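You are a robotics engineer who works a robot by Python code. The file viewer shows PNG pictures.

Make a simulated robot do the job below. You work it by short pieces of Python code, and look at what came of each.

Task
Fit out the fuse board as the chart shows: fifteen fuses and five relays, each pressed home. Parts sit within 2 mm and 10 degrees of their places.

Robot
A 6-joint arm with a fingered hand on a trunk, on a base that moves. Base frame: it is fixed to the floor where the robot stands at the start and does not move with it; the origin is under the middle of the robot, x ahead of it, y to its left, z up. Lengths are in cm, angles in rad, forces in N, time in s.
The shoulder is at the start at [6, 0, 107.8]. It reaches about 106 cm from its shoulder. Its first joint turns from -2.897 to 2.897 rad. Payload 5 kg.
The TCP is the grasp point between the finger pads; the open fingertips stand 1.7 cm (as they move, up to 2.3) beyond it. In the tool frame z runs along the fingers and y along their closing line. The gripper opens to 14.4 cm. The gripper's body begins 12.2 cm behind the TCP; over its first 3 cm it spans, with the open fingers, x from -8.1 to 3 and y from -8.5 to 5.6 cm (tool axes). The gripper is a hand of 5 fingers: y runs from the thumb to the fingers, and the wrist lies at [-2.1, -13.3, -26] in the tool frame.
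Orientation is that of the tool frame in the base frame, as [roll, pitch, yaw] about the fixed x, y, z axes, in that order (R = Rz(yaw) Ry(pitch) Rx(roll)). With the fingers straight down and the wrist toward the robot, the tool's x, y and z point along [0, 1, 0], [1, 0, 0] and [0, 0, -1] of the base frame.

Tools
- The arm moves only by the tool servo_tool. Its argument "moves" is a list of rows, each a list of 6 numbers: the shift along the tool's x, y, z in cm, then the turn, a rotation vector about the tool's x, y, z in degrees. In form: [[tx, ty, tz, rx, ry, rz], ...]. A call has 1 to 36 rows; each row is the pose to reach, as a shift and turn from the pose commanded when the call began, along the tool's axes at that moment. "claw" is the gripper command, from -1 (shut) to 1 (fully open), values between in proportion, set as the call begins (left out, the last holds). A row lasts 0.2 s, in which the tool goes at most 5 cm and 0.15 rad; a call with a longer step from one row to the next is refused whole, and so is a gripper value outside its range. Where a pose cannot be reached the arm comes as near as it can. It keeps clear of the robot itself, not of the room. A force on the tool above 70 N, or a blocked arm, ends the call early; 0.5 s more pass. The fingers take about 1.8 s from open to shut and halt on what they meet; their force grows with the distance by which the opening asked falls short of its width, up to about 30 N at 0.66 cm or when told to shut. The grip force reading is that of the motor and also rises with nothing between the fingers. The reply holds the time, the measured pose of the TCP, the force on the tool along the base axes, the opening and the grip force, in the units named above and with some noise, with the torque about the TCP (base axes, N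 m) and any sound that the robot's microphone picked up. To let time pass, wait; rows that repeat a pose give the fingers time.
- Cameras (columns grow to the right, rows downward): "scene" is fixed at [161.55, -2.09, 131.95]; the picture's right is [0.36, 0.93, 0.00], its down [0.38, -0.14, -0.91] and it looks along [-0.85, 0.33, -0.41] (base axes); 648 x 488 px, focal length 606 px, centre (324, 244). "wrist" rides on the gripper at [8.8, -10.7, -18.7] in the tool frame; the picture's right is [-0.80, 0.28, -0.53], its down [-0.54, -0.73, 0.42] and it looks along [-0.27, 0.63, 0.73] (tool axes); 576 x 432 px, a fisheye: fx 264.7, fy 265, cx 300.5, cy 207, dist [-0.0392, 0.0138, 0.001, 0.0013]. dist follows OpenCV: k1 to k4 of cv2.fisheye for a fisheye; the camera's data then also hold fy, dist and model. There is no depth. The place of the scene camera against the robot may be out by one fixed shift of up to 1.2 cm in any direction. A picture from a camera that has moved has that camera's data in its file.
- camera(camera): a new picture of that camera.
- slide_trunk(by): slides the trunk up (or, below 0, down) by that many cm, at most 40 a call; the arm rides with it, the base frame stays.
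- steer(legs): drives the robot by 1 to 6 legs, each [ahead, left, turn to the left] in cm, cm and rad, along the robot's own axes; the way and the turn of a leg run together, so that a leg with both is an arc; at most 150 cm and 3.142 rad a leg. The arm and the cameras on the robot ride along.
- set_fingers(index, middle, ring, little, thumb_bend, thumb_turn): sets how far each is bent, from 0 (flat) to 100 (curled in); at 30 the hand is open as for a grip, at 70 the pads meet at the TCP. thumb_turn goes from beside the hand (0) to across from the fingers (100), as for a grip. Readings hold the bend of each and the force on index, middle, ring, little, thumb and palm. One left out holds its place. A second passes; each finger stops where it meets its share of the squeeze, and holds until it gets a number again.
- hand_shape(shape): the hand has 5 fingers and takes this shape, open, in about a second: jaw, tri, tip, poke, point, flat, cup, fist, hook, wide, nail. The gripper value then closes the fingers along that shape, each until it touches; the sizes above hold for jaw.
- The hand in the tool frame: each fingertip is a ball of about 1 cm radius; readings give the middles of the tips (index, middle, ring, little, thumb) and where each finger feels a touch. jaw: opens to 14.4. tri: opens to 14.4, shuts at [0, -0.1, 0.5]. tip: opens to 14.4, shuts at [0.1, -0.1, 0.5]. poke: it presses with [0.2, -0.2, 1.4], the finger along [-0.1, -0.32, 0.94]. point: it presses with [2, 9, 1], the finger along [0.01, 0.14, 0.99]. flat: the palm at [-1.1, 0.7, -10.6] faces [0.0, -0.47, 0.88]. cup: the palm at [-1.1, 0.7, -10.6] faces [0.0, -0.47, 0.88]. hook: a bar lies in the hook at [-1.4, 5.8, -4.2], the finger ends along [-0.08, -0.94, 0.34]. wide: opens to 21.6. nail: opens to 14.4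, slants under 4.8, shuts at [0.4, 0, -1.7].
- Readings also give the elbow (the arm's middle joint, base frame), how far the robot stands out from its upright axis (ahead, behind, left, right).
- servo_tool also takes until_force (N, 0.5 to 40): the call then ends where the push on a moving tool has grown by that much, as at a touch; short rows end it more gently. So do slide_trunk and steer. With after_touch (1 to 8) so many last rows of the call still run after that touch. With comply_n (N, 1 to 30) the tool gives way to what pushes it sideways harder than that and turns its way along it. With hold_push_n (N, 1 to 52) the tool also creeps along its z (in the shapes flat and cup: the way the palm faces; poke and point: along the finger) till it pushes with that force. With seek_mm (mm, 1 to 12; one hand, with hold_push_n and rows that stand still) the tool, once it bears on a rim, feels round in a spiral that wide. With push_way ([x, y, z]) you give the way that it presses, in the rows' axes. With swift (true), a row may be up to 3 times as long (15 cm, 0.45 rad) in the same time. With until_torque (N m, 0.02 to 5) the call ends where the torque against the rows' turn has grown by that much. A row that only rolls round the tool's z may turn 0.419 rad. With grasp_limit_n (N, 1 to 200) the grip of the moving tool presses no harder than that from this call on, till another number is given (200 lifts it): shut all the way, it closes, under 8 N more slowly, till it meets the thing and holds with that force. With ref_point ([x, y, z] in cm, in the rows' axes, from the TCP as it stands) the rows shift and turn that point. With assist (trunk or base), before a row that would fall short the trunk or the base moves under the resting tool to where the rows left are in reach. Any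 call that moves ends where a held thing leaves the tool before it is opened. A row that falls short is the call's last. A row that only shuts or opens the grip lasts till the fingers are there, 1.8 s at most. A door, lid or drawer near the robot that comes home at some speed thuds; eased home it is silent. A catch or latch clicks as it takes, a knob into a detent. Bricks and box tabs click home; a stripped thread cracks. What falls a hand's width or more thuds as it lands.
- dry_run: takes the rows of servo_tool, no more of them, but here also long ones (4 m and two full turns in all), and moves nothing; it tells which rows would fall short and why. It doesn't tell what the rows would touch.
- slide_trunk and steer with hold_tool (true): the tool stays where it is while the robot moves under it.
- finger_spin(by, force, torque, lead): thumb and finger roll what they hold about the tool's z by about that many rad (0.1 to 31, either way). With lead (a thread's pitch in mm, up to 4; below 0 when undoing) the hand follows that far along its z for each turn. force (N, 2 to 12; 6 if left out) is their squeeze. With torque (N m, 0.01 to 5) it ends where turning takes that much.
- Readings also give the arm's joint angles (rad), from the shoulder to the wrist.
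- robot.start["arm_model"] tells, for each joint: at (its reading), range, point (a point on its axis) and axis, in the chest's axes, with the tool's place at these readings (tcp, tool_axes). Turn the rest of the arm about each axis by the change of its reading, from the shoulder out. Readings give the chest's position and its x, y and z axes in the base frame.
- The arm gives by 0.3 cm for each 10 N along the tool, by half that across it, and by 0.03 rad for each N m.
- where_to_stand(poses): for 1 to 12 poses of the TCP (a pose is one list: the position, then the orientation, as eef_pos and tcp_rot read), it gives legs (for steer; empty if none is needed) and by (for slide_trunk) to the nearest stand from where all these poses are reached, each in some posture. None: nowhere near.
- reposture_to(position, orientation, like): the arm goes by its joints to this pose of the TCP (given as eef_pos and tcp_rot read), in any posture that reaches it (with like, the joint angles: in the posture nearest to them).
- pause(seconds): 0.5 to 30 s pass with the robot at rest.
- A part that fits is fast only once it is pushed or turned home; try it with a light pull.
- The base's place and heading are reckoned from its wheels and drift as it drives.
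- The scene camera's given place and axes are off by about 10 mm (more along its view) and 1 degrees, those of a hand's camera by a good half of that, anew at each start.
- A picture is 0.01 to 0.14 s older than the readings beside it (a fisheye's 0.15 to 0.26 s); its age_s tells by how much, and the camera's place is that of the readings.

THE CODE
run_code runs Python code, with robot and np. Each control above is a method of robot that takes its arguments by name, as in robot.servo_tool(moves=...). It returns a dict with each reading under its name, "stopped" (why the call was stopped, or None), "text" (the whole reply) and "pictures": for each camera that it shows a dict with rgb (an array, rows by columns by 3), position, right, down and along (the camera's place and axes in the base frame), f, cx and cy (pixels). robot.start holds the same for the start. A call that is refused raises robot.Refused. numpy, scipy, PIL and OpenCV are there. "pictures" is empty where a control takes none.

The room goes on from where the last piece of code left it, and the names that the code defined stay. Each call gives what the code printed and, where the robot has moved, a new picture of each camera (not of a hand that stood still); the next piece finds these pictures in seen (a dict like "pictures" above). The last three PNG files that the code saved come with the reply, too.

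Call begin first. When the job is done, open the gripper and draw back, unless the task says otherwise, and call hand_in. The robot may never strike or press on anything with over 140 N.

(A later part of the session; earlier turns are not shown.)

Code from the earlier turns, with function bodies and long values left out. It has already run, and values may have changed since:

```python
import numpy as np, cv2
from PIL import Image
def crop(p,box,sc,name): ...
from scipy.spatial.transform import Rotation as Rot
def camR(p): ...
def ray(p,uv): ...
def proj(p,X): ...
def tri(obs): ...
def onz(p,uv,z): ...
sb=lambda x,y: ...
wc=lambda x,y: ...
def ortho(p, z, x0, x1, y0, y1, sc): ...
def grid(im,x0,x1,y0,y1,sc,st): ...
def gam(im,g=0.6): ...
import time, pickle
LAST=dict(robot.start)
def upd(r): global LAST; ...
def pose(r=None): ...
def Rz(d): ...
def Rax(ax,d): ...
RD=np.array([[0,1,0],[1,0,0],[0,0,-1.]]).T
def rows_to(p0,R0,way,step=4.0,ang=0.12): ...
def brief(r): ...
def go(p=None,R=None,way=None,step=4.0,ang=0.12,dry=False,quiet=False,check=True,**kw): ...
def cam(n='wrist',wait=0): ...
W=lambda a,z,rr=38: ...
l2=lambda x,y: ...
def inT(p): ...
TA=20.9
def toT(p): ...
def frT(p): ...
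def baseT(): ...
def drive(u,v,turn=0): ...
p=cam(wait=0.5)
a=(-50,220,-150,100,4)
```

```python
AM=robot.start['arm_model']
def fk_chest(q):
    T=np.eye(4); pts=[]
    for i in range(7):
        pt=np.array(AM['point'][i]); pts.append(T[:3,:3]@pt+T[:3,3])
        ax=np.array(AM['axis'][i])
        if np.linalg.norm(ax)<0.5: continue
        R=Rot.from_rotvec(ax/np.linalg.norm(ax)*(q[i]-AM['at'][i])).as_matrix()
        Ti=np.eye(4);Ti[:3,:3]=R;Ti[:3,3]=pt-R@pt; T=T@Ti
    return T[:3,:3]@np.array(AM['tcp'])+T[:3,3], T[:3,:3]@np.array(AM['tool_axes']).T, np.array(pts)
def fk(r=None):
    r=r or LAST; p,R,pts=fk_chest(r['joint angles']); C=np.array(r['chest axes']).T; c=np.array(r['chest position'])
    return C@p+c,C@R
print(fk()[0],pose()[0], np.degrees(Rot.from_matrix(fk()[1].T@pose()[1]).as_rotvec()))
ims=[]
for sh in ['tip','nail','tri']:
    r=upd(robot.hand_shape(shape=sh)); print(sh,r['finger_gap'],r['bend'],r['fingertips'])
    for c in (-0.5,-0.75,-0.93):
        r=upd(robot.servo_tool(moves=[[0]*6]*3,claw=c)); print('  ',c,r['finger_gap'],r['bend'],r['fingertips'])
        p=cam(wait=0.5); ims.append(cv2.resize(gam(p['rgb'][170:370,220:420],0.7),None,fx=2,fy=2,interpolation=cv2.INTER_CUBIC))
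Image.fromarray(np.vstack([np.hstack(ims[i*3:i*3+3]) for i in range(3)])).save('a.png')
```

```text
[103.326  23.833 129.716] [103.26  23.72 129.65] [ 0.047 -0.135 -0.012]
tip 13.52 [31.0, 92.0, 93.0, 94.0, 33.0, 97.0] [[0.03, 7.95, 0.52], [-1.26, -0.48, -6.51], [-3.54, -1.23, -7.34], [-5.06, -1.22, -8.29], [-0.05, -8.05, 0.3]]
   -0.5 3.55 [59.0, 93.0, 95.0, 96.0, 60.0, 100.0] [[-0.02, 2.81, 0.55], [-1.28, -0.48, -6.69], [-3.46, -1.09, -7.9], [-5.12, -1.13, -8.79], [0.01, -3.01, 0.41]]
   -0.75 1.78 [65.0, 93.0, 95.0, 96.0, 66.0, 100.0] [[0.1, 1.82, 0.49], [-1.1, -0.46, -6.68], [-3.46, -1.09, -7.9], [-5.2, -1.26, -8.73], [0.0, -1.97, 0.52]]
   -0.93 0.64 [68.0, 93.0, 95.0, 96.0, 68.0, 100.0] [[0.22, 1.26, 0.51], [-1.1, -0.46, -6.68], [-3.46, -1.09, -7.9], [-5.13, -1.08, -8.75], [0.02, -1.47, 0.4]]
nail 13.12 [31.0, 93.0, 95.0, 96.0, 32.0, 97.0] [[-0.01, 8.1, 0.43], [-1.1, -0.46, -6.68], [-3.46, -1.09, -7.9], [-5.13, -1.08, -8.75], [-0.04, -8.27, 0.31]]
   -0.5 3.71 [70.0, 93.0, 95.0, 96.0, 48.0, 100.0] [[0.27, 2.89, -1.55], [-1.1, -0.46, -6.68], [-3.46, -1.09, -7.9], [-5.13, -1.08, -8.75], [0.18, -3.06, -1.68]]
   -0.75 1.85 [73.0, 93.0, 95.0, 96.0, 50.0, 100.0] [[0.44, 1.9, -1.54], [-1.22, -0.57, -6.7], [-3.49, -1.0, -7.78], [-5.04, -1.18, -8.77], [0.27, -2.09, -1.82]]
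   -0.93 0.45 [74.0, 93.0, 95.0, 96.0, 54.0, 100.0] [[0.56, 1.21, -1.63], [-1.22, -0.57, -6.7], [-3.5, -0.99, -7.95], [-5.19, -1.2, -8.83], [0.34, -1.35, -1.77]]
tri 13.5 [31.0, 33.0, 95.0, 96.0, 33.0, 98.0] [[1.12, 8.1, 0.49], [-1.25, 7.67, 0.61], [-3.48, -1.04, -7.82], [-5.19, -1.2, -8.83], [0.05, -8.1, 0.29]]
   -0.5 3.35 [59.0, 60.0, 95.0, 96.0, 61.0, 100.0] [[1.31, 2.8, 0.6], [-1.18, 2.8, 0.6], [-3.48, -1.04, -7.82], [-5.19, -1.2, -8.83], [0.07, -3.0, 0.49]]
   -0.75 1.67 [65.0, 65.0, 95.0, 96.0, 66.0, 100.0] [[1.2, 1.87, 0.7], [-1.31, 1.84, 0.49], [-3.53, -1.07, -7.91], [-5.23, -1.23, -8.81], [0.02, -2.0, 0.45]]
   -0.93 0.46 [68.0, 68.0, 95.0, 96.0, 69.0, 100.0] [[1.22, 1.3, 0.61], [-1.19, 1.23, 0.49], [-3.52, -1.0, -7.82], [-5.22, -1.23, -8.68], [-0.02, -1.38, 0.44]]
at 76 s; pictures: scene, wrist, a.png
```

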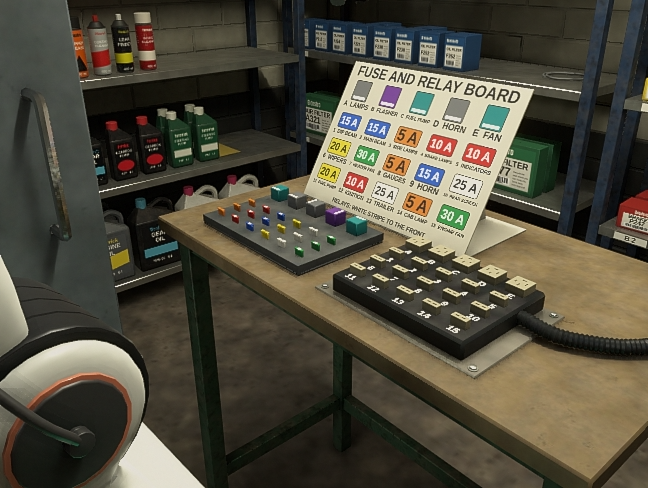

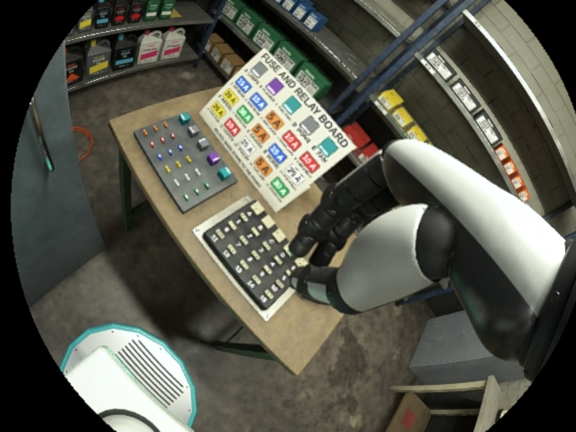

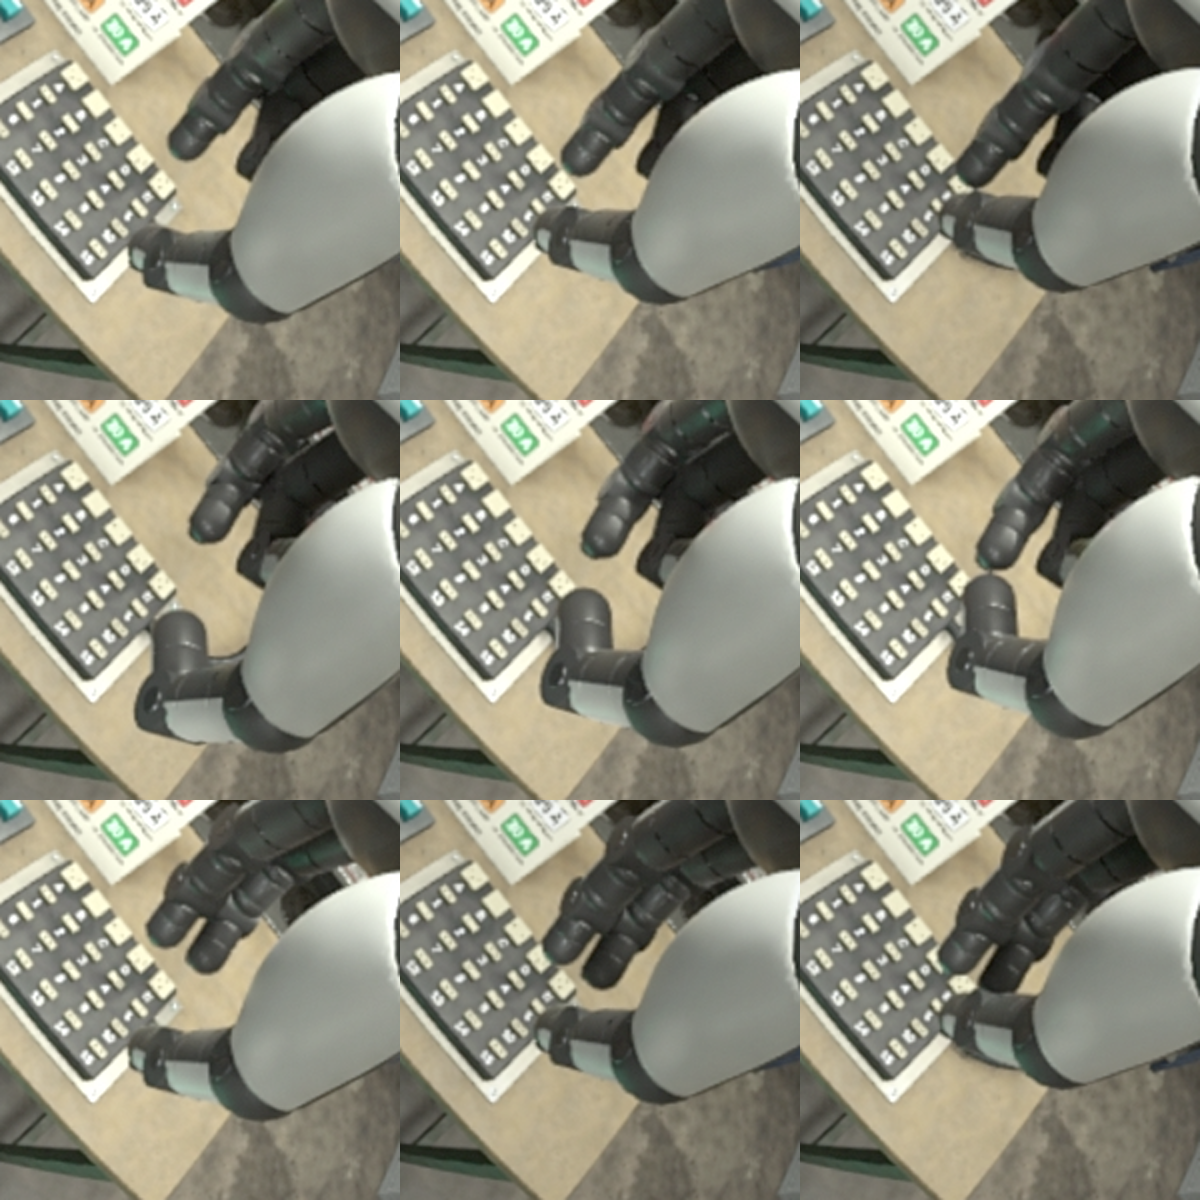

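```python
r=upd(robot.hand_shape(shape='tip')); r=upd(robot.servo_tool(moves=[[0]*6]*2,claw=-0.6))
p=cam(wait=0.5)
a=(-20,100,-30,60,9)
Image.fromarray(grid(gam(ortho(inT(p),85,*a)),*a,10)).save('l1.png')
print('door foot',toT(onz(p,(104,248),0)))
from scipy.optimize import least_squares
RNG=np.array(AM['range'])
def ik(pc,Rc,q0):
    idx=[0,1,3,4,5,6]
    def f(x):
        q=np.zeros(7);q[idx]=x; p,R,_=fk_chest(q); return np.r_[p-pc,20*Rot.from_matrix(R@Rc.T).as_rotvec()]
    s=least_squares(f,np.clip(np.array(q0)[idx],RNG[idx,0]+1e-3,RNG[idx,1]-1e-3),bounds=(RNG[idx,0],RNG[idx,1]))
    q=np.zeros(7);q[idx]=s.x; return q,np.linalg.norm(s.fun)
def RT(yaw): return Rz(90+yaw)@RD   # table frame, yaw 0: fingers toward +v
for (bu,bv,zc) in [(50,-45,107.7),(50,-45,117),(50,-45,95)]:
  print('stand',bu,bv,zc)
  for (u,v) in [(11,8),(11,24),(35,24),(48,10),(68,10),(68,25)]:
    out=[]
    for sg in (1,-1):
      q=np.array([0,0,0,1.7,0,1.0,-0.6])
      for yaw in (0,30,60,90):
        pc=Rz(-90)@np.array([u-bu,v-bv,91-zc]); q,e=ik(pc,Rz(-90)@RT(sg*yaw),q)
        if yaw==90 or (yaw==0 and sg==1): out.append('%d %s %.1f'%(sg*yaw,np.round(q[[0,1,3,4,5,6]],1),e))
    print((u,v),' | '.join(out))
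```

```text
door foot [ 5.977 -9.187  0.   ]
stand 50 -45 107.7
(11, 8) 0 [-0.8  0.3  1.9 -1.1  0.7  1.3] 0.0 | 90 [-0.5  0.5  1.7  0.6  0.9 -1.9] 0.0 | -90 [-0.9  0.9  1.1 -1.1  2.1  1.8] 0.0
(11, 24) 0 [-0.6  0.6  1.4 -0.9  0.7  0.9] 0.0 | 90 [-0.4  0.9  1.   0.3  1.3 -1.8] 0.0 | -90 [-0.7  1.3  0.2 -1.5  2.5  1.2] 2.3
(35, 24) 0 [-0.3  0.4  1.9 -0.6  0.4  0.6] 0.0 | 90 [-0.   0.7  1.3  0.3  1.4 -2.2] 0.0 | -90 [-0.4  0.8  1.2 -1.1  1.8  1.6] 0.0
(48, 10) 0 [ 0.  -0.   2.4 -0.   0.2 -0.1] 0.0 | 90 [ 0.2  0.4  1.8  0.3  1.4 -2.5] 0.0 | -90 [-0.3  0.3  1.9 -1.1  1.4  1.8] 0.0
(68, 10) 0 [ 0.5  0.1  2.2  0.8  0.4 -1.4] 0.0 | 90 [ 0.5  0.6  1.5  0.   1.7 -2.8] 0.0 | -90 [ 0.1  0.3  2.  -1.1  1.1  1.7] 0.0
(68, 25) 0 [ 0.4  0.5  1.7  0.5  0.5 -1. ] 0.0 | 90 [ 0.4  1.   0.8 -0.1  2.  -2.7] 0.0 | -90 [ 0.1  0.6  1.4 -1.1  1.3  1.5] 0.0
stand 50 -45 117
(11, 8) 0 [-0.8  0.5  1.9 -1.3  0.6  1.7] 0.0 | 90 [-0.5  0.6  1.7 -2.  -0.8  1.5] 0.0 | -90 [-0.9  1.   1.1 -1.   1.9  1.9] 0.0
(11, 24) 0 [-0.6  0.8  1.5 -1.   0.6  1.2] 0.0 | 90 [-0.4  1.   1.1  0.4  1.1 -1.9] 0.0 | -90 [-0.7  1.5  0.2 -1.3  2.3  1.4] 2.0
(35, 24) 0 [-0.3  0.5  1.9 -1.1  0.2  1.2] 0.0 | 90 [-0.   0.9  1.3 -2.  -1.3  1.5] 0.0 | -90 [-0.4  0.9  1.2 -1.1  1.6  1.8] 0.0
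(48, 10) 0 [ 0.   0.2  2.4  0.  -0.1  0. ] 0.0 | 90 [ 0.2  0.6  1.9 -2.1 -1.2  1.2] 0.0 | -90 [-0.3  0.5  2.   2.8 -1.2 -0.4] 0.0
(68, 10) 0 [ 0.5  0.3  2.2  1.5  0.3 -2.1] 0.0 | 90 [ 0.5  0.7  1.6  0.1  1.5 -2.8] 0.0 | -90 [ 0.1  0.5  2.   2.5 -1.  -0.7] 0.0
(68, 25) 0 [ 0.4  0.6  1.8  0.9  0.3 -1.3] 0.0 | 90 [ 0.4  1.1  0.8  0.   1.8 -2.7] 0.0 | -90 [ 0.1  0.8  1.5  2.7 -1.2 -0.8] 0.0
stand 50 -45 95
(11, 8) 0 [-0.8  0.2  1.8 -0.9  1.   0.9] 0.0 | 90 [-0.5  0.3  1.6  0.4  1.2 -1.7] 0.0 | -90 [-0.9  0.8  0.9 -1.5  2.6  1.3] 0.0
(11, 24) 0 [-0.6  0.5  1.3 -0.8  1.   0.6] 0.0 | 90 [-0.4  0.8  0.8  0.2  1.5 -1.8] 0.0 | -90 [-0.7  1.2  0.2 -1.7  2.6  1. ] 3.9
(35, 24) 0 [-0.3  0.2  1.7 -0.5  0.7  0.3] 0.0 | 90 [-0.   0.6  1.1  0.1  1.7 -2.2] 0.0 | -90 [-0.4  0.7  1.  -1.3  2.1  1.3] 0.0
(48, 10) 0 [ 0.  -0.2  2.2 -0.1  0.6 -0.2] 0.0 | 90 [ 0.2  0.3  1.7  0.1  1.7 -2.5] 0.0 | -90 [-0.3  0.2  1.8 -1.1  1.7  1.5] 0.0
(68, 10) 0 [ 0.5 -0.1  2.1  0.3  0.7 -1.1] 0.0 | 90 [ 0.5  0.5  1.4 -0.1  2.  -2.9] 0.0 | -90 [ 0.1  0.1  1.9 -1.1  1.4  1.4] 0.0
(68, 25) 0 [ 0.4  0.3  1.6  0.2  0.7 -0.8] 0.0 | 90 [ 0.4  1.1  0.4 -0.3  2.5 -2.8] 0.0 | -90 [ 0.1  0.5  1.3 -1.1  1.6  1.2] 0.0
at 81 s; pictures: scene, wrist, l1.png
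```

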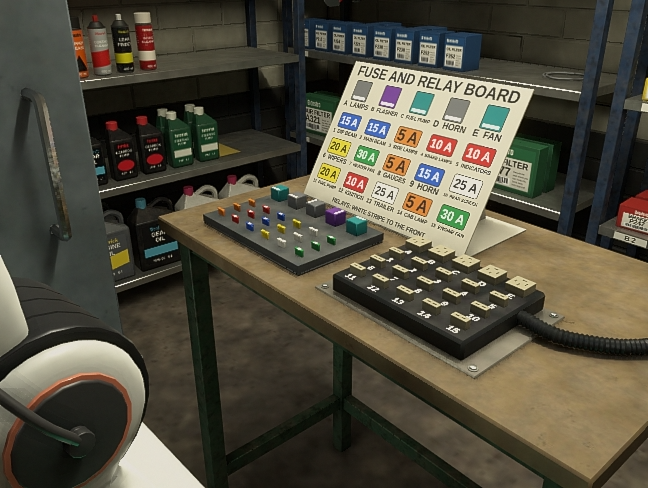

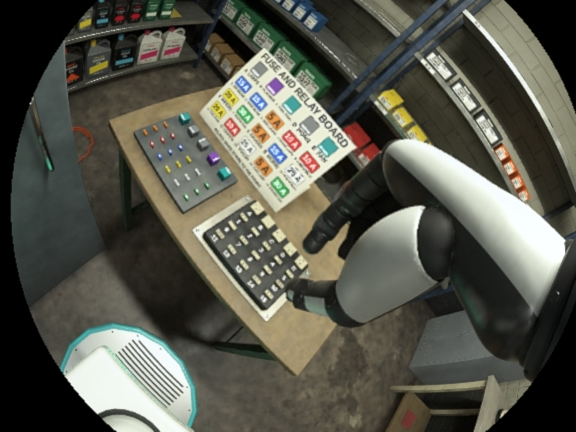

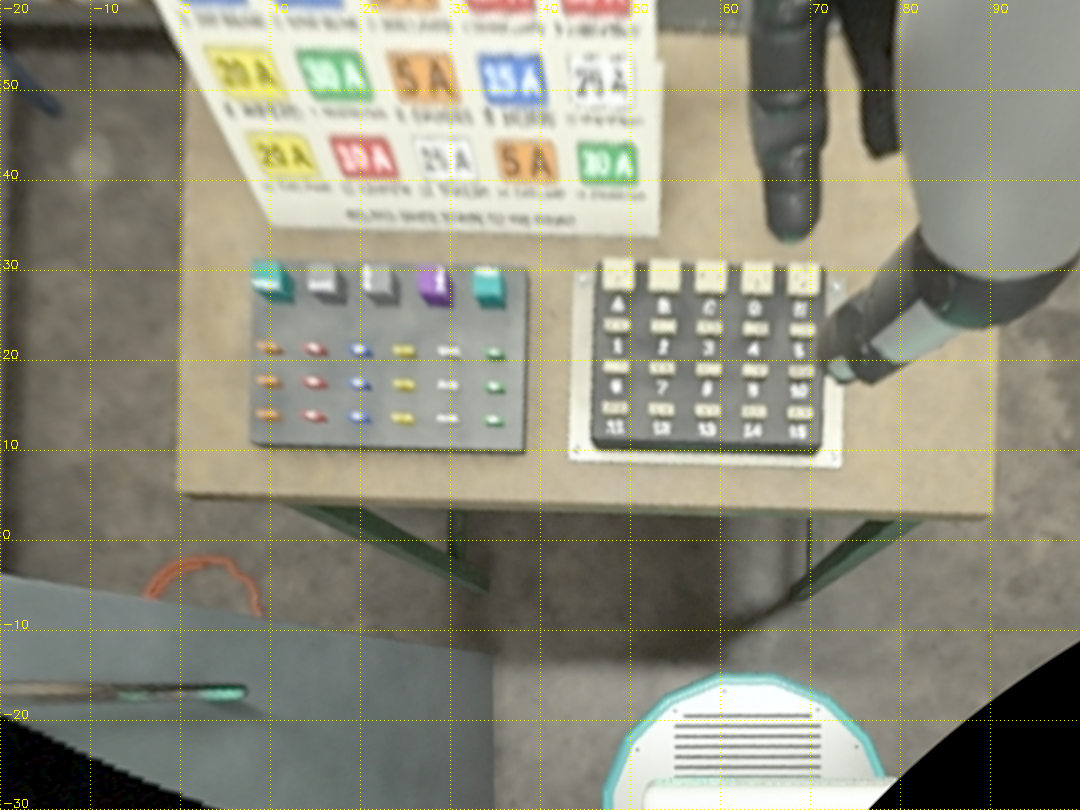

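```python
# poses in bench axes from here on
def poseT(r=None):
    p,R=pose(r); return toT(p),Rz(-TA)@R
def goT(p=None,R=None,way=None,**kw):
    p0,R0=poseT()
    if way is None: way=[(p0 if p is None else p,R0 if R is None else R)]
    way=[(frT(a),Rz(TA)@(RT(b) if np.isscalar(b) else b)) for a,b in way]
    q=kw.pop('quiet',False); r=go(way=way,quiet=True,**kw)
    if not q and isinstance(r,dict): show(r)
    return r
def show(r=None):
    r=r or LAST; p,R=poseT(r); rv=np.degrees(Rot.from_matrix(R@RT(0).T).as_rotvec())
    print('t',r['clock'],'p',p.round(2),'rv',rv.round(1),'F',(Rz(-TA)@np.array(r.get('mean force',r['ft_force']))).round(1),'gap',r['finger_gap'],'gf',r['finger_force'],'stop',r['stopped'], {k:v for k,v in r.items() if 'sound' in k or 'heard' in k})
show()
goT([68,4,126],0)
drive(52,-44)
r=upd(robot.slide_trunk(by=-10)); show(); print(r['joint angles'],r['chest position'])
goT([60,12,104],0)
p=cam(wait=0.5)
crop(p,(100,60,400,360),3.5,'a.png')
goT(way=[([55,8,108],0),([30,10,104],0)])
p2=cam(wait=0.5)
crop(p2,(80,60,380,360),3.5,'b.png')
print(LAST['text'])
```

```text
t 80.8 p [ 59.81  -2.76 129.69] rv [ 0.2  0.2 21.5] F [-0.2 -0.3 -0. ] gap 2.74 gf 0.0 stop None {}
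t 82.1 p [ 67.92   3.91 125.84] rv [-0.   0.2 -0.2] F [0.7 0.1 0.3] gap 2.74 gf 0.0 stop None {}
base [ 51.6 -43.9  90.1] stop None [55.8, 31.9, 31.9, 31.9]
t 85.7 p [ 49.75   5.51 115.93] rv [-0.   0.2 -0.1] F [-0.   0.8  0.1] gap 2.74 gf 0.0 stop None {}
[0.021, -0.387, 0.0, 1.815, -0.335, 1.26, -0.368] [110.12, -17.76, 98.07]
t 87.3 p [ 60.    12.   103.92] rv [-0.1 -0.   0.1] F [-0.   0.2 -0.4] gap 2.74 gf 0.1 stop None {}
t 90.7 p [ 29.97   9.89 103.87] rv [-0.1 -0.1  0.1] F [ 0.3 -0.4 -0.5] gap 2.74 gf 0.0 stop None {}
clock: 91.2
eef_pos: [70.87, 24.96, 103.87]
tcp_rot: [-3.14, 0.001, -2.775]
ft_force: [-0.7, 0.4, -0.6]
mean force: [-0.04, 0.26, 0.14]
wrist_torque: [0.0, 0.02, -0.03]
finger_gap: 2.74
finger_force: 0.1
shape: tip
bend: [62.0, 93.0, 95.0, 96.0, 63.0, 100.0]
finger forces: [0.0, 0.0, 0.0, 0.1, 0.0, 0.0]
fingertips: [[0.09, 2.38, 0.46], [-1.23, -0.59, -6.71], [-3.56, -1.03, -7.95], [-5.18, -1.22, -8.82], [0.01, -2.48, 0.34]]
joint angles: [-0.504, -0.154, 0.0, 1.906, -0.665, 0.99, 0.428]
elbow: [109.12, -12.93, 133.73]
trunk travel left (down, up): [-38.7, 20.3]
robot x, y, heading: [110.21, -17.58, 1.938]
stands out: [60.2, 31.9, 31.9, 31.9]
chest position: [110.07, -17.75, 98.07]
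chest axes: [[-0.3599, 0.933, -0.0005], [-0.933, -0.3599, -0.0008], [-0.001, 0.0001, 1.0]]
at 91 s; pictures: scene, wrist, a.png, b.png
```

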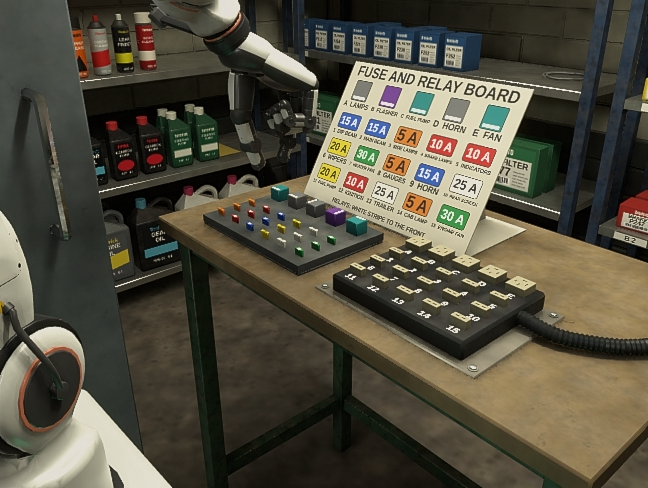

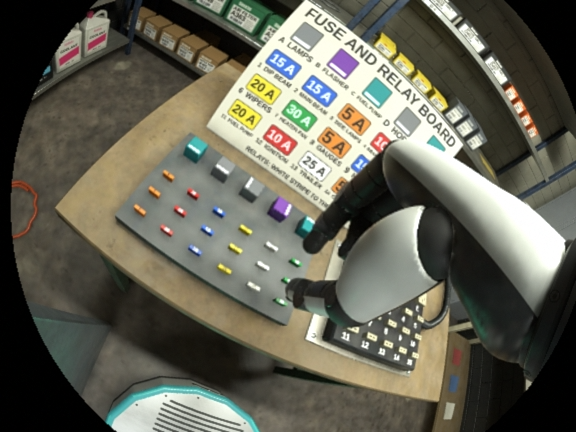

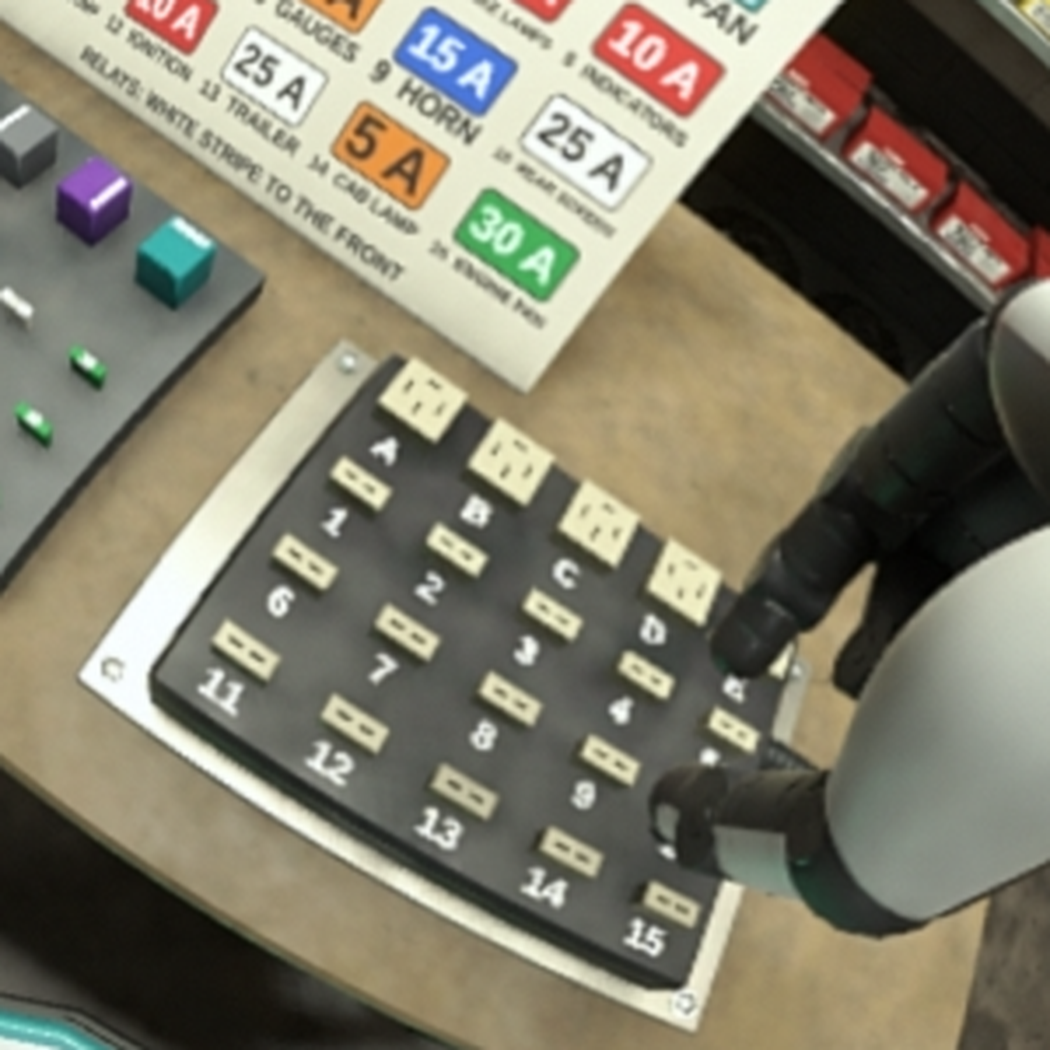

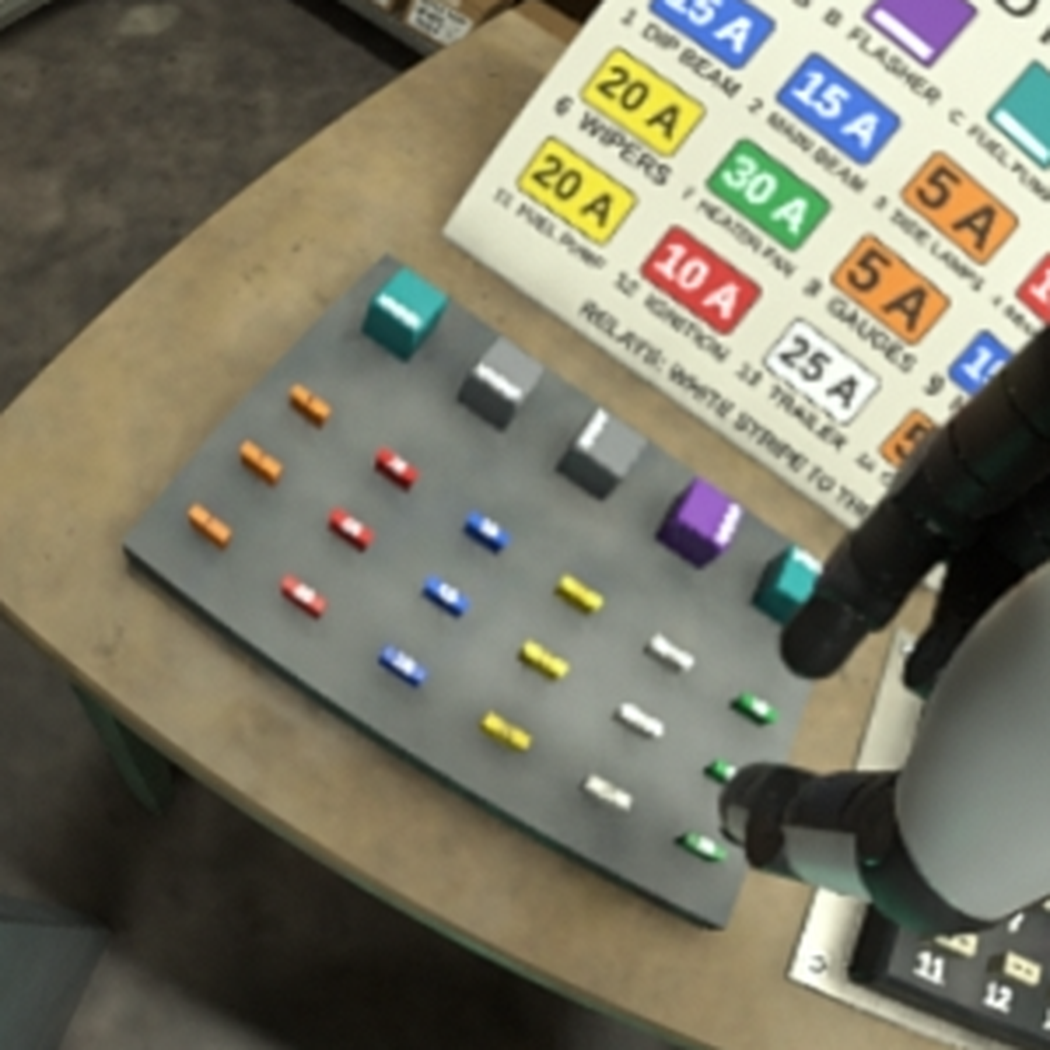

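```python
def avgpose(rs):
    ps=[poseT(r) for r in rs]
    return np.mean([a for a,b in ps],0), Rot.from_matrix([b for a,b in ps]).mean().as_matrix()
def snap(n=3,scene=False,wait=0.5):
    if wait: upd(robot.pause(seconds=wait))
    rs=[LAST];ims=[];cs=[]
    for i in range(n):
        r=upd(robot.camera(camera='wrist')); rs.append(r); q=inT(r['pictures']['wrist']); ims.append(q['rgb'].astype(np.float32)); cs.append(q)
    V=dict(cs[0]); V['rgb']=np.clip(np.mean(ims,0)+0.5,0,255).astype(np.uint8)
    for k in('position','right','down','along'): V[k]=np.mean([c[k] for c in cs],0)
    if scene:
        ims=[]
        for i in range(n):
            r=upd(robot.camera(camera='scene')); rs.append(r); ims.append(r['pictures']['scene']['rgb'].astype(np.float32))
        V['scene']=np.clip(np.mean(ims,0)+0.5,0,255).astype(np.uint8)
    V['tp'],V['tR']=avgpose(rs); V['tips']=np.mean([r['fingertips'] for r in rs],0); V['q']=LAST['joint angles']; V['gap']=np.mean([r['finger_gap'] for r in rs])
    V['raw']=[(poseT(r)) for r in rs]; V['rawc']=[(c['position'],camR(c)) for c in cs]
    return V
VIEWS=[]
def RTt(yaw,tu=0,tv=0): return Rax([1,0,0],tu)@Rax([0,1,0],tv)@RT(yaw)
t0=time.time()
VIEWS.append(snap(scene=True)); print(time.time()-t0)
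V=VIEWS[0]
for (p_,R_),(cp,cR) in zip(V['raw'][1:],V['rawc']): print(p_,R_.T@(cp-p_),np.degrees(Rot.from_matrix(R_.T@cR).as_rotvec()))
for P,R in [([26,14,97],RTt(0)),([38,18,97],RTt(0)),([42,8,97],RTt(30)),([55,16,97],RTt(0)),([70,18,97],RTt(0)),([74,24,97],RTt(-30)),([70,8,98],RTt(30)),([72,16,98],RTt(60))]:
    goT(P,R); VIEWS.append(snap(n=2))
print(time.time()-t0)
Image.fromarray(np.vstack([np.hstack([v['rgb'] for v in VIEWS[i*3:i*3+3]]) for i in range(3)])).save('a.png')
```

```text
Traceback (most recent call last):
  File "code16", line 17, in snap
    V['tp'],V['tR']=avgpose(rs); V['tips']=np.mean([r['fingertips'] for r in rs],0); V['q']=LAST['joint angles']; V['gap']=np.mean([r['finger_gap'] for r in rs])
                    ~~~~~~~^^^^
  File "code16", line 3, in avgpose
    ps=[poseT(r) for r in rs]
        ~~~~~^^^
  File "code15", line 4, in poseT
    p,R=pose(r); return toT(p),Rz(-TA)@R
        ~~~~^^^
  File "code4", line 10, in pose
    return np.array(r['eef_pos'],float), Rot.from_euler('xyz',r['tcp_rot']).as_matrix()
                    ~^^^^^^^^^^^
KeyError: 'eef_pos'
at 92 s; pictures: scene, wrist
```

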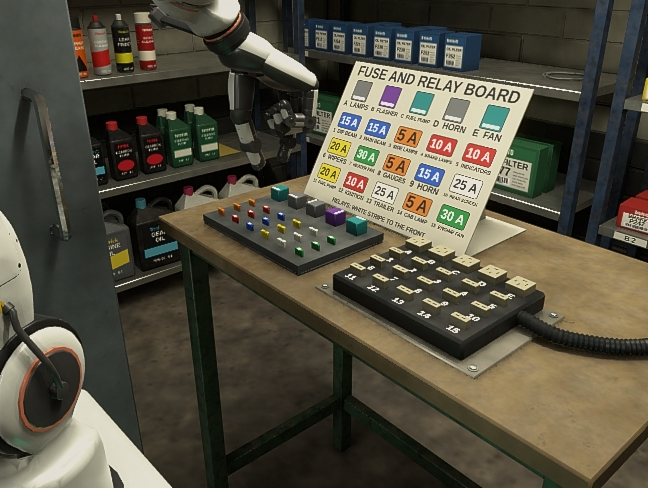

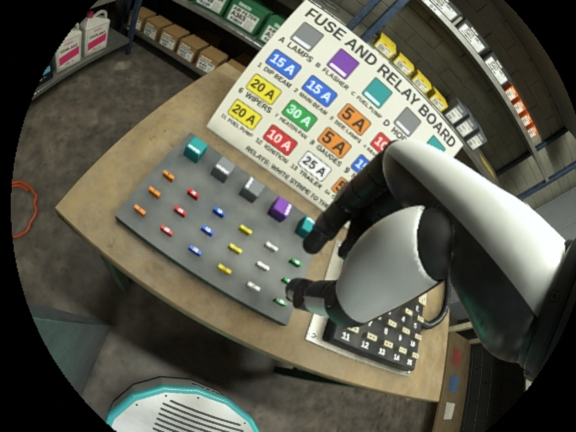

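```python
def snap(n=2,scene=False,wait=0.5):
    rs=[];ims=[];cs=[];sims=[]
    for i in range(n):
        rs.append(upd(robot.pause(seconds=wait if i==0 else 0.5)))
        q=inT(robot.camera(camera='wrist')['pictures']['wrist']); ims.append(q['rgb'].astype(np.float32)); cs.append(q)
        if scene: sims.append(robot.camera(camera='scene')['pictures']['scene']['rgb'].astype(np.float32))
    V=dict(cs[0]); V['rgb']=np.clip(np.mean(ims,0)+0.5,0,255).astype(np.uint8)
    for k in('position','right','down','along'): V[k]=np.mean([c[k] for c in cs],0)
    if scene: V['scene']=np.clip(np.mean(sims,0)+0.5,0,255).astype(np.uint8)
    V['tp'],V['tR']=avgpose(rs); V['tips']=np.mean([r['fingertips'] for r in rs],0); V['q']=LAST['joint angles']; V['gap']=np.mean([r['finger_gap'] for r in rs])
    V['raw']=[(poseT(r)) for r in rs]; V['rawc']=[(c['position'],camR(c)) for c in cs]
    return V
t0=time.time()
V=snap(n=6,scene=True); print(time.time()-t0)
VIEWS=[V]
for (p_,R_),(cp,cR) in zip(V['raw'],V['rawc']): print(p_,np.degrees(Rot.from_matrix(R_@RT(0).T).as_rotvec()),cp,np.degrees(Rot.from_matrix(cR).as_rotvec()),R_.T@(cp-p_))
print(robot.camera(camera='wrist')['text'])
```

```text
16.27010154724121
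[ 29.966   9.906 103.87 ] [-0.091 -0.057  0.104] [ 21.276  -0.713 122.55 ] [-137.746  -35.022  -33.998] [  8.69  -10.633 -18.672]
[ 29.966   9.906 103.87 ] [-0.091 -0.057  0.104] [ 21.276  -0.713 122.55 ] [-137.746  -35.022  -33.998] [  8.69  -10.633 -18.672]
[ 29.966   9.906 103.87 ] [-0.091 -0.057  0.104] [ 21.276  -0.713 122.55 ] [-137.746  -35.022  -33.998] [  8.69  -10.633 -18.672]
[ 29.966   9.906 103.87 ] [-0.091 -0.057  0.104] [ 21.276  -0.713 122.55 ] [-137.746  -35.022  -33.998] [  8.69  -10.633 -18.672]
[ 29.966   9.906 103.87 ] [-0.091 -0.057  0.104] [ 21.276  -0.713 122.55 ] [-137.75   -35.021  -33.999] [  8.69  -10.633 -18.672]
[ 29.966   9.906 103.87 ] [-0.091 -0.057  0.104] [ 21.276  -0.713 122.55 ] [-137.748  -35.02   -33.998] [  8.69  -10.633 -18.672]
taken
at 95 s; pictures: scene, wrist
```

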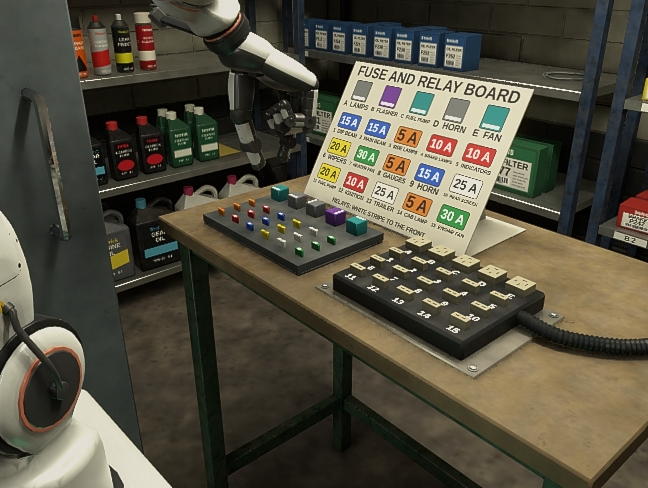

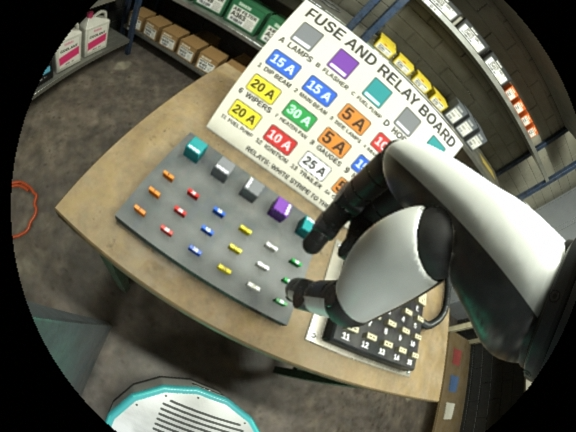

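```python
for P,R in [([26,14,98],RTt(0)),([38,18,98],RTt(0)),([44,8,98],RTt(30)),([55,16,98],RTt(0)),([70,18,98],RTt(0)),([72,22,98],RTt(-30)),([70,8,98],RTt(30)),([70,16,98],RTt(60))]:
    goT(P,R); VIEWS.append(snap(n=2,scene=True))
Image.fromarray(np.vstack([np.hstack([v['rgb'] for v in VIEWS[i*3:i*3+3]]) for i in range(3)])).save('a.png')
for V in VIEWS: print(V['tR'].T@(V['position']-V['tp']),np.degrees(Rot.from_matrix(V['tR'].T@camR(V)).as_rotvec()),V['q'])
```

```text
t 95.9 p [25.95 14.1  98.12] rv [-0.  -0.3  0.2] F [-0.1 -0.7 -0.3] gap 2.74 gf 0.0 stop None {}
t 98.2 p [38.13 17.94 98.08] rv [-0.1 -0.1 -0.3] F [ 0.9  1.  -1.4] gap 2.74 gf 0.0 stop None {}
t 101.3 p [43.9   8.03 97.99] rv [-0.3 -0.1 30.2] F [-0.2  0.1  0.2] gap 2.74 gf 0.1 stop None {}
t 103.8 p [54.99 16.05 98.12] rv [-0.1  0.5  0. ] F [-0.6  0.7  0.6] gap 2.74 gf 0.0 stop None {}
t 106.1 p [69.85 17.89 97.76] rv [-0.   0.2 -0.4] F [ 0.  -0.5  0. ] gap 2.75 gf 0.1 stop None {}
t 109.1 p [72.2  21.86 98.09] rv [ -0.   -0.2 -29.8] F [ 0.1 -0.6  0.7] gap 2.75 gf 0.1 stop None {}
t 112.4 p [69.9   8.04 98.09] rv [ 0.6 -0.4 29.8] F [-0.1  0.3 -0.4] gap 2.75 gf 0.0 stop None {}
t 114.9 p [70.06 15.99 97.94] rv [-0.3  0.  60. ] F [ 0.1 -0.3 -0.5] gap 2.75 gf 0.0 stop None {}
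[  8.69  -10.633 -18.672] [-35.116  46.049 142.295] [-0.504, -0.154, 0.0, 1.906, -0.665, 0.99, 0.428]
[  8.744 -10.638 -18.693] [-35.017  45.971 142.312] [-0.538, 0.028, 0.0, 1.859, -0.705, 0.86, 0.585]
[  8.76  -10.622 -18.607] [-35.151  45.682 142.288] [-0.251, -0.007, 0.0, 1.902, -0.447, 0.73, 0.234]
[  8.839 -10.772 -18.639] [-35.045  45.893 142.329] [0.031, -0.239, 0.0, 2.131, 0.253, 0.867, -1.054]
[  8.8   -10.71  -18.395] [-34.907  45.87  142.295] [0.147, -0.086, 0.0, 1.986, -0.026, 0.702, -0.422]
[  8.58  -10.696 -18.599] [-35.032  45.761 142.317] [0.456, 0.087, 0.0, 1.801, 0.204, 0.813, -0.902]
[  8.68  -10.707 -18.539] [-34.945  45.966 142.127] [0.328, 0.155, 0.0, 1.71, -0.393, 0.752, 0.117]
[  8.729 -10.615 -18.5  ] [-35.08  45.88 142.2 ] [0.656, 0.012, 0.0, 1.883, 0.337, 1.26, -1.81]
[  8.653 -10.704 -18.566] [-35.135  45.952 142.323] [0.569, 0.396, 0.0, 1.395, 0.131, 1.705, -2.255]
at 116 s; pictures: scene, wrist, a.png
```

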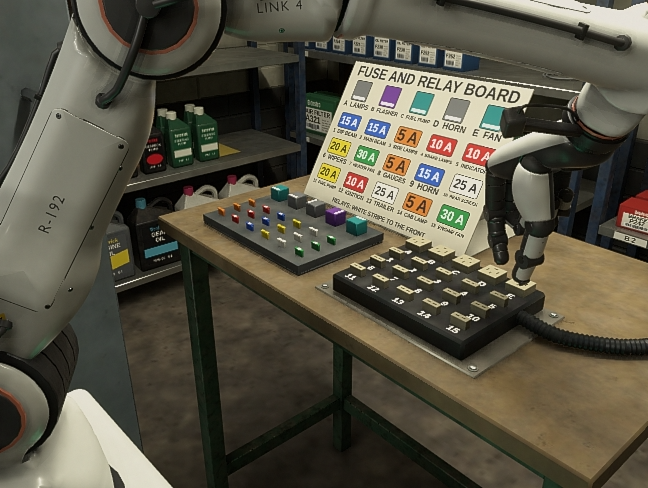

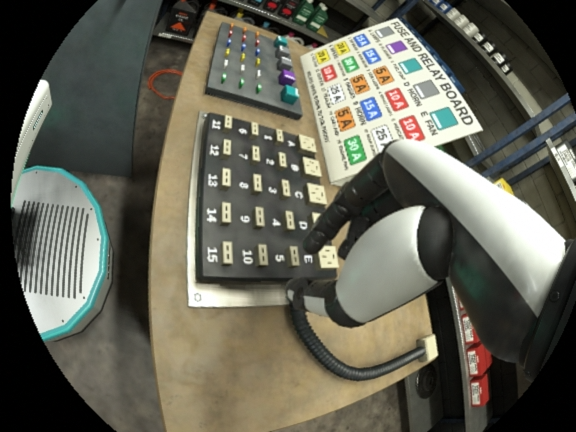

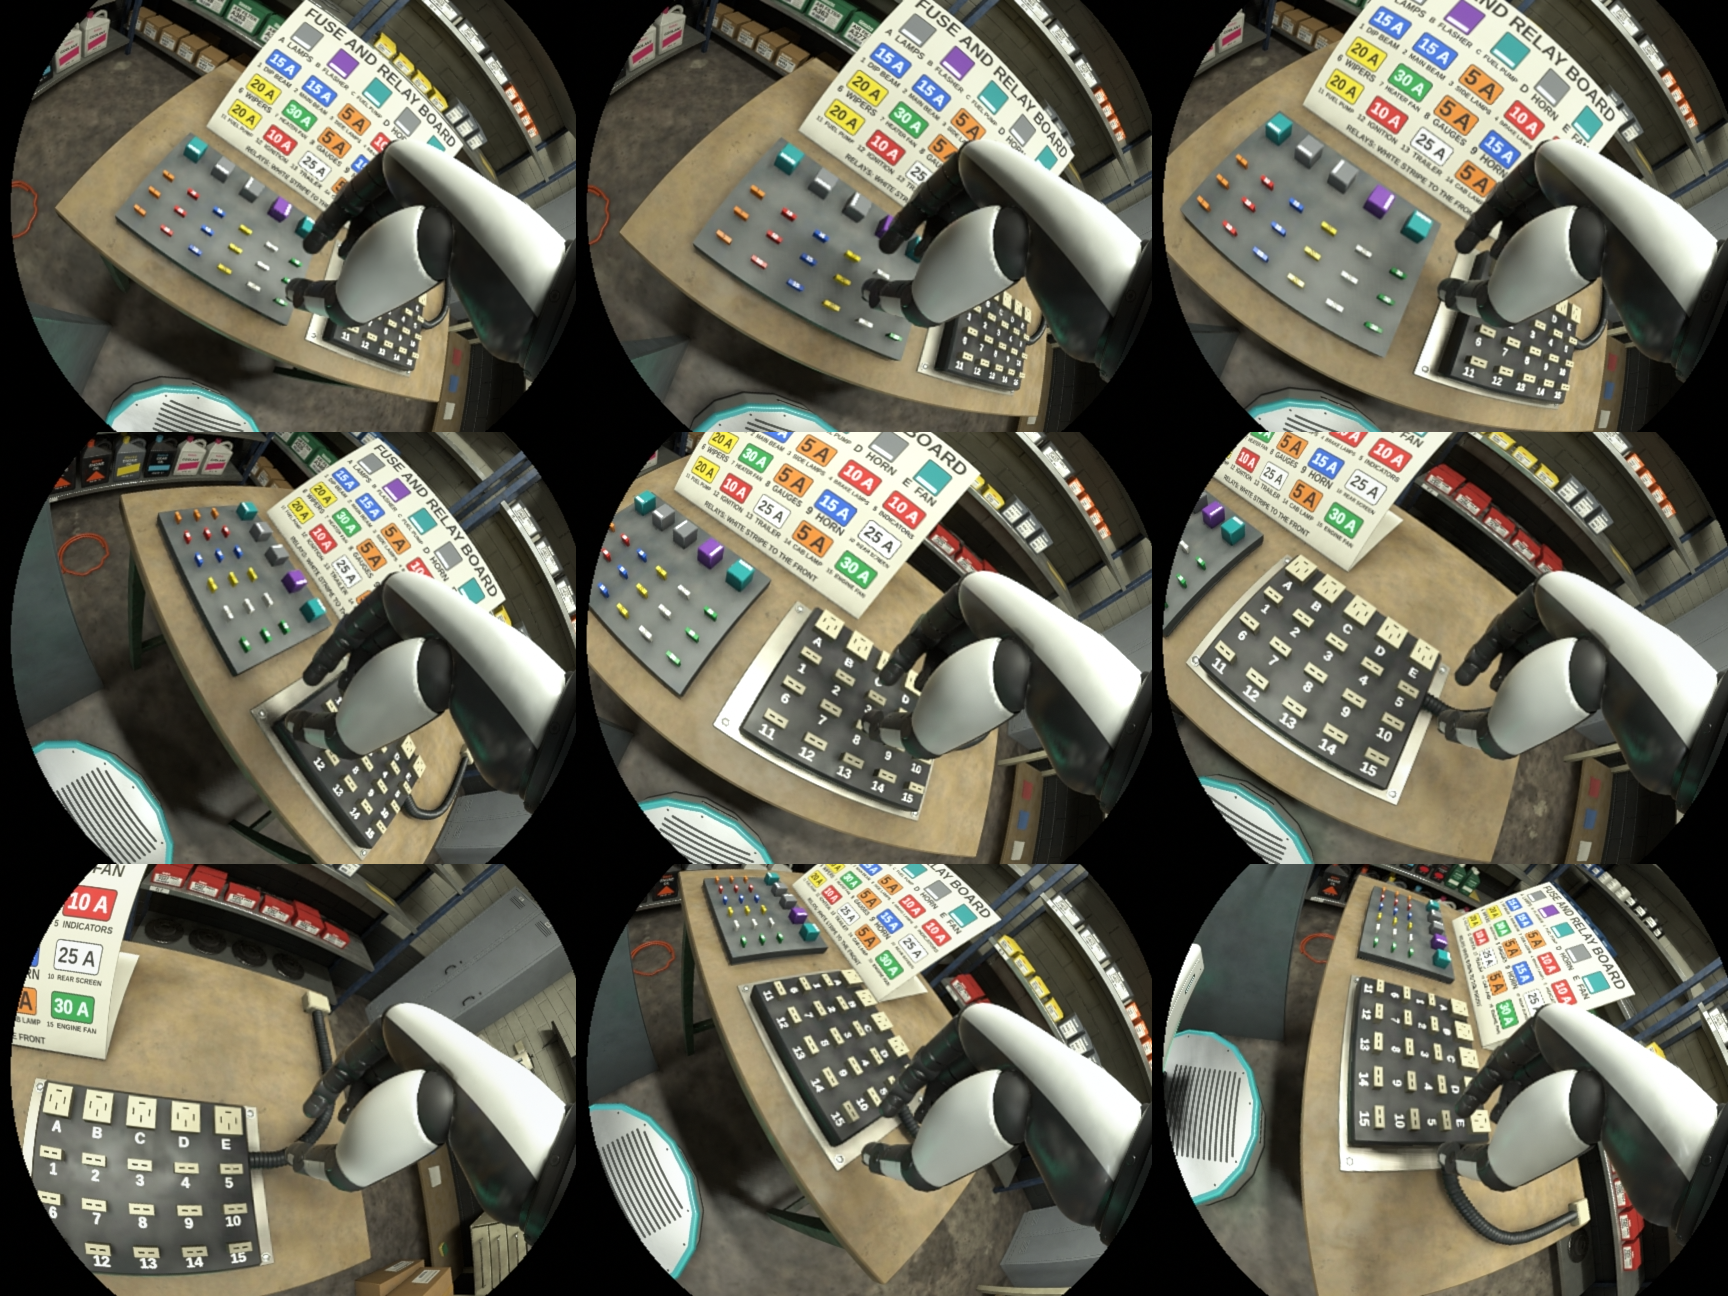

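```python
for P,R in [([68,14,99],RTt(20,-15,0)),([66,20,99],RTt(0,15,0)),([62,20,99],RTt(-30,0,15)),([62,14,99],RTt(-60,0,0)),([64,16,99],RTt(0,0,-18)),([62,14,108],RTt(0))]:
    try:
        goT(P,R); VIEWS.append(snap(n=2,scene=True))
    except Exception as e: print(e)
a=(42,74,8,34,18)
ims=[grid(ortho(VIEWS[i],89,*a),*a,5) for i in (4,5,6,8,9,12)]
Image.fromarray(np.vstack([np.hstack(ims[:3]),np.hstack(ims[3:])])).save('a.png')
```

```text
t 117.7 p [67.99 13.86 99.1 ] rv [-14.7   2.6  19.6] F [ 0.9 -0.5  0.4] gap 2.75 gf 0.0 stop None {}
t 120.4 p [65.99 20.18 99.  ] rv [14.5  0.4 -0.2] F [0.  0.1 1.2] gap 2.75 gf 0.1 stop None {}
t 122.9 p [62.05 19.91 98.83] rv [ -3.6  14.4 -30.1] F [-0.6  0.  -0.2] gap 2.75 gf 0.0 stop None {}
t 125.4 p [62.02 14.13 98.85] rv [ -0.1   0.3 -59.8] F [-1.4  1.1  0. ] gap 2.75 gf 0.2 stop None {}
t 128.7 p [64.01 16.01 99.27] rv [  0.  -18.4   0.3] F [-0.3 -0.1 -0.9] gap 2.75 gf 0.0 stop None {}
t 131.3 p [ 62.12  13.95 107.89] rv [-0.  -0.1  0. ] F [-0.3 -0.7 -0.2] gap 2.75 gf 0.1 stop None {}
at 132 s; pictures: scene, wrist, a.png
```

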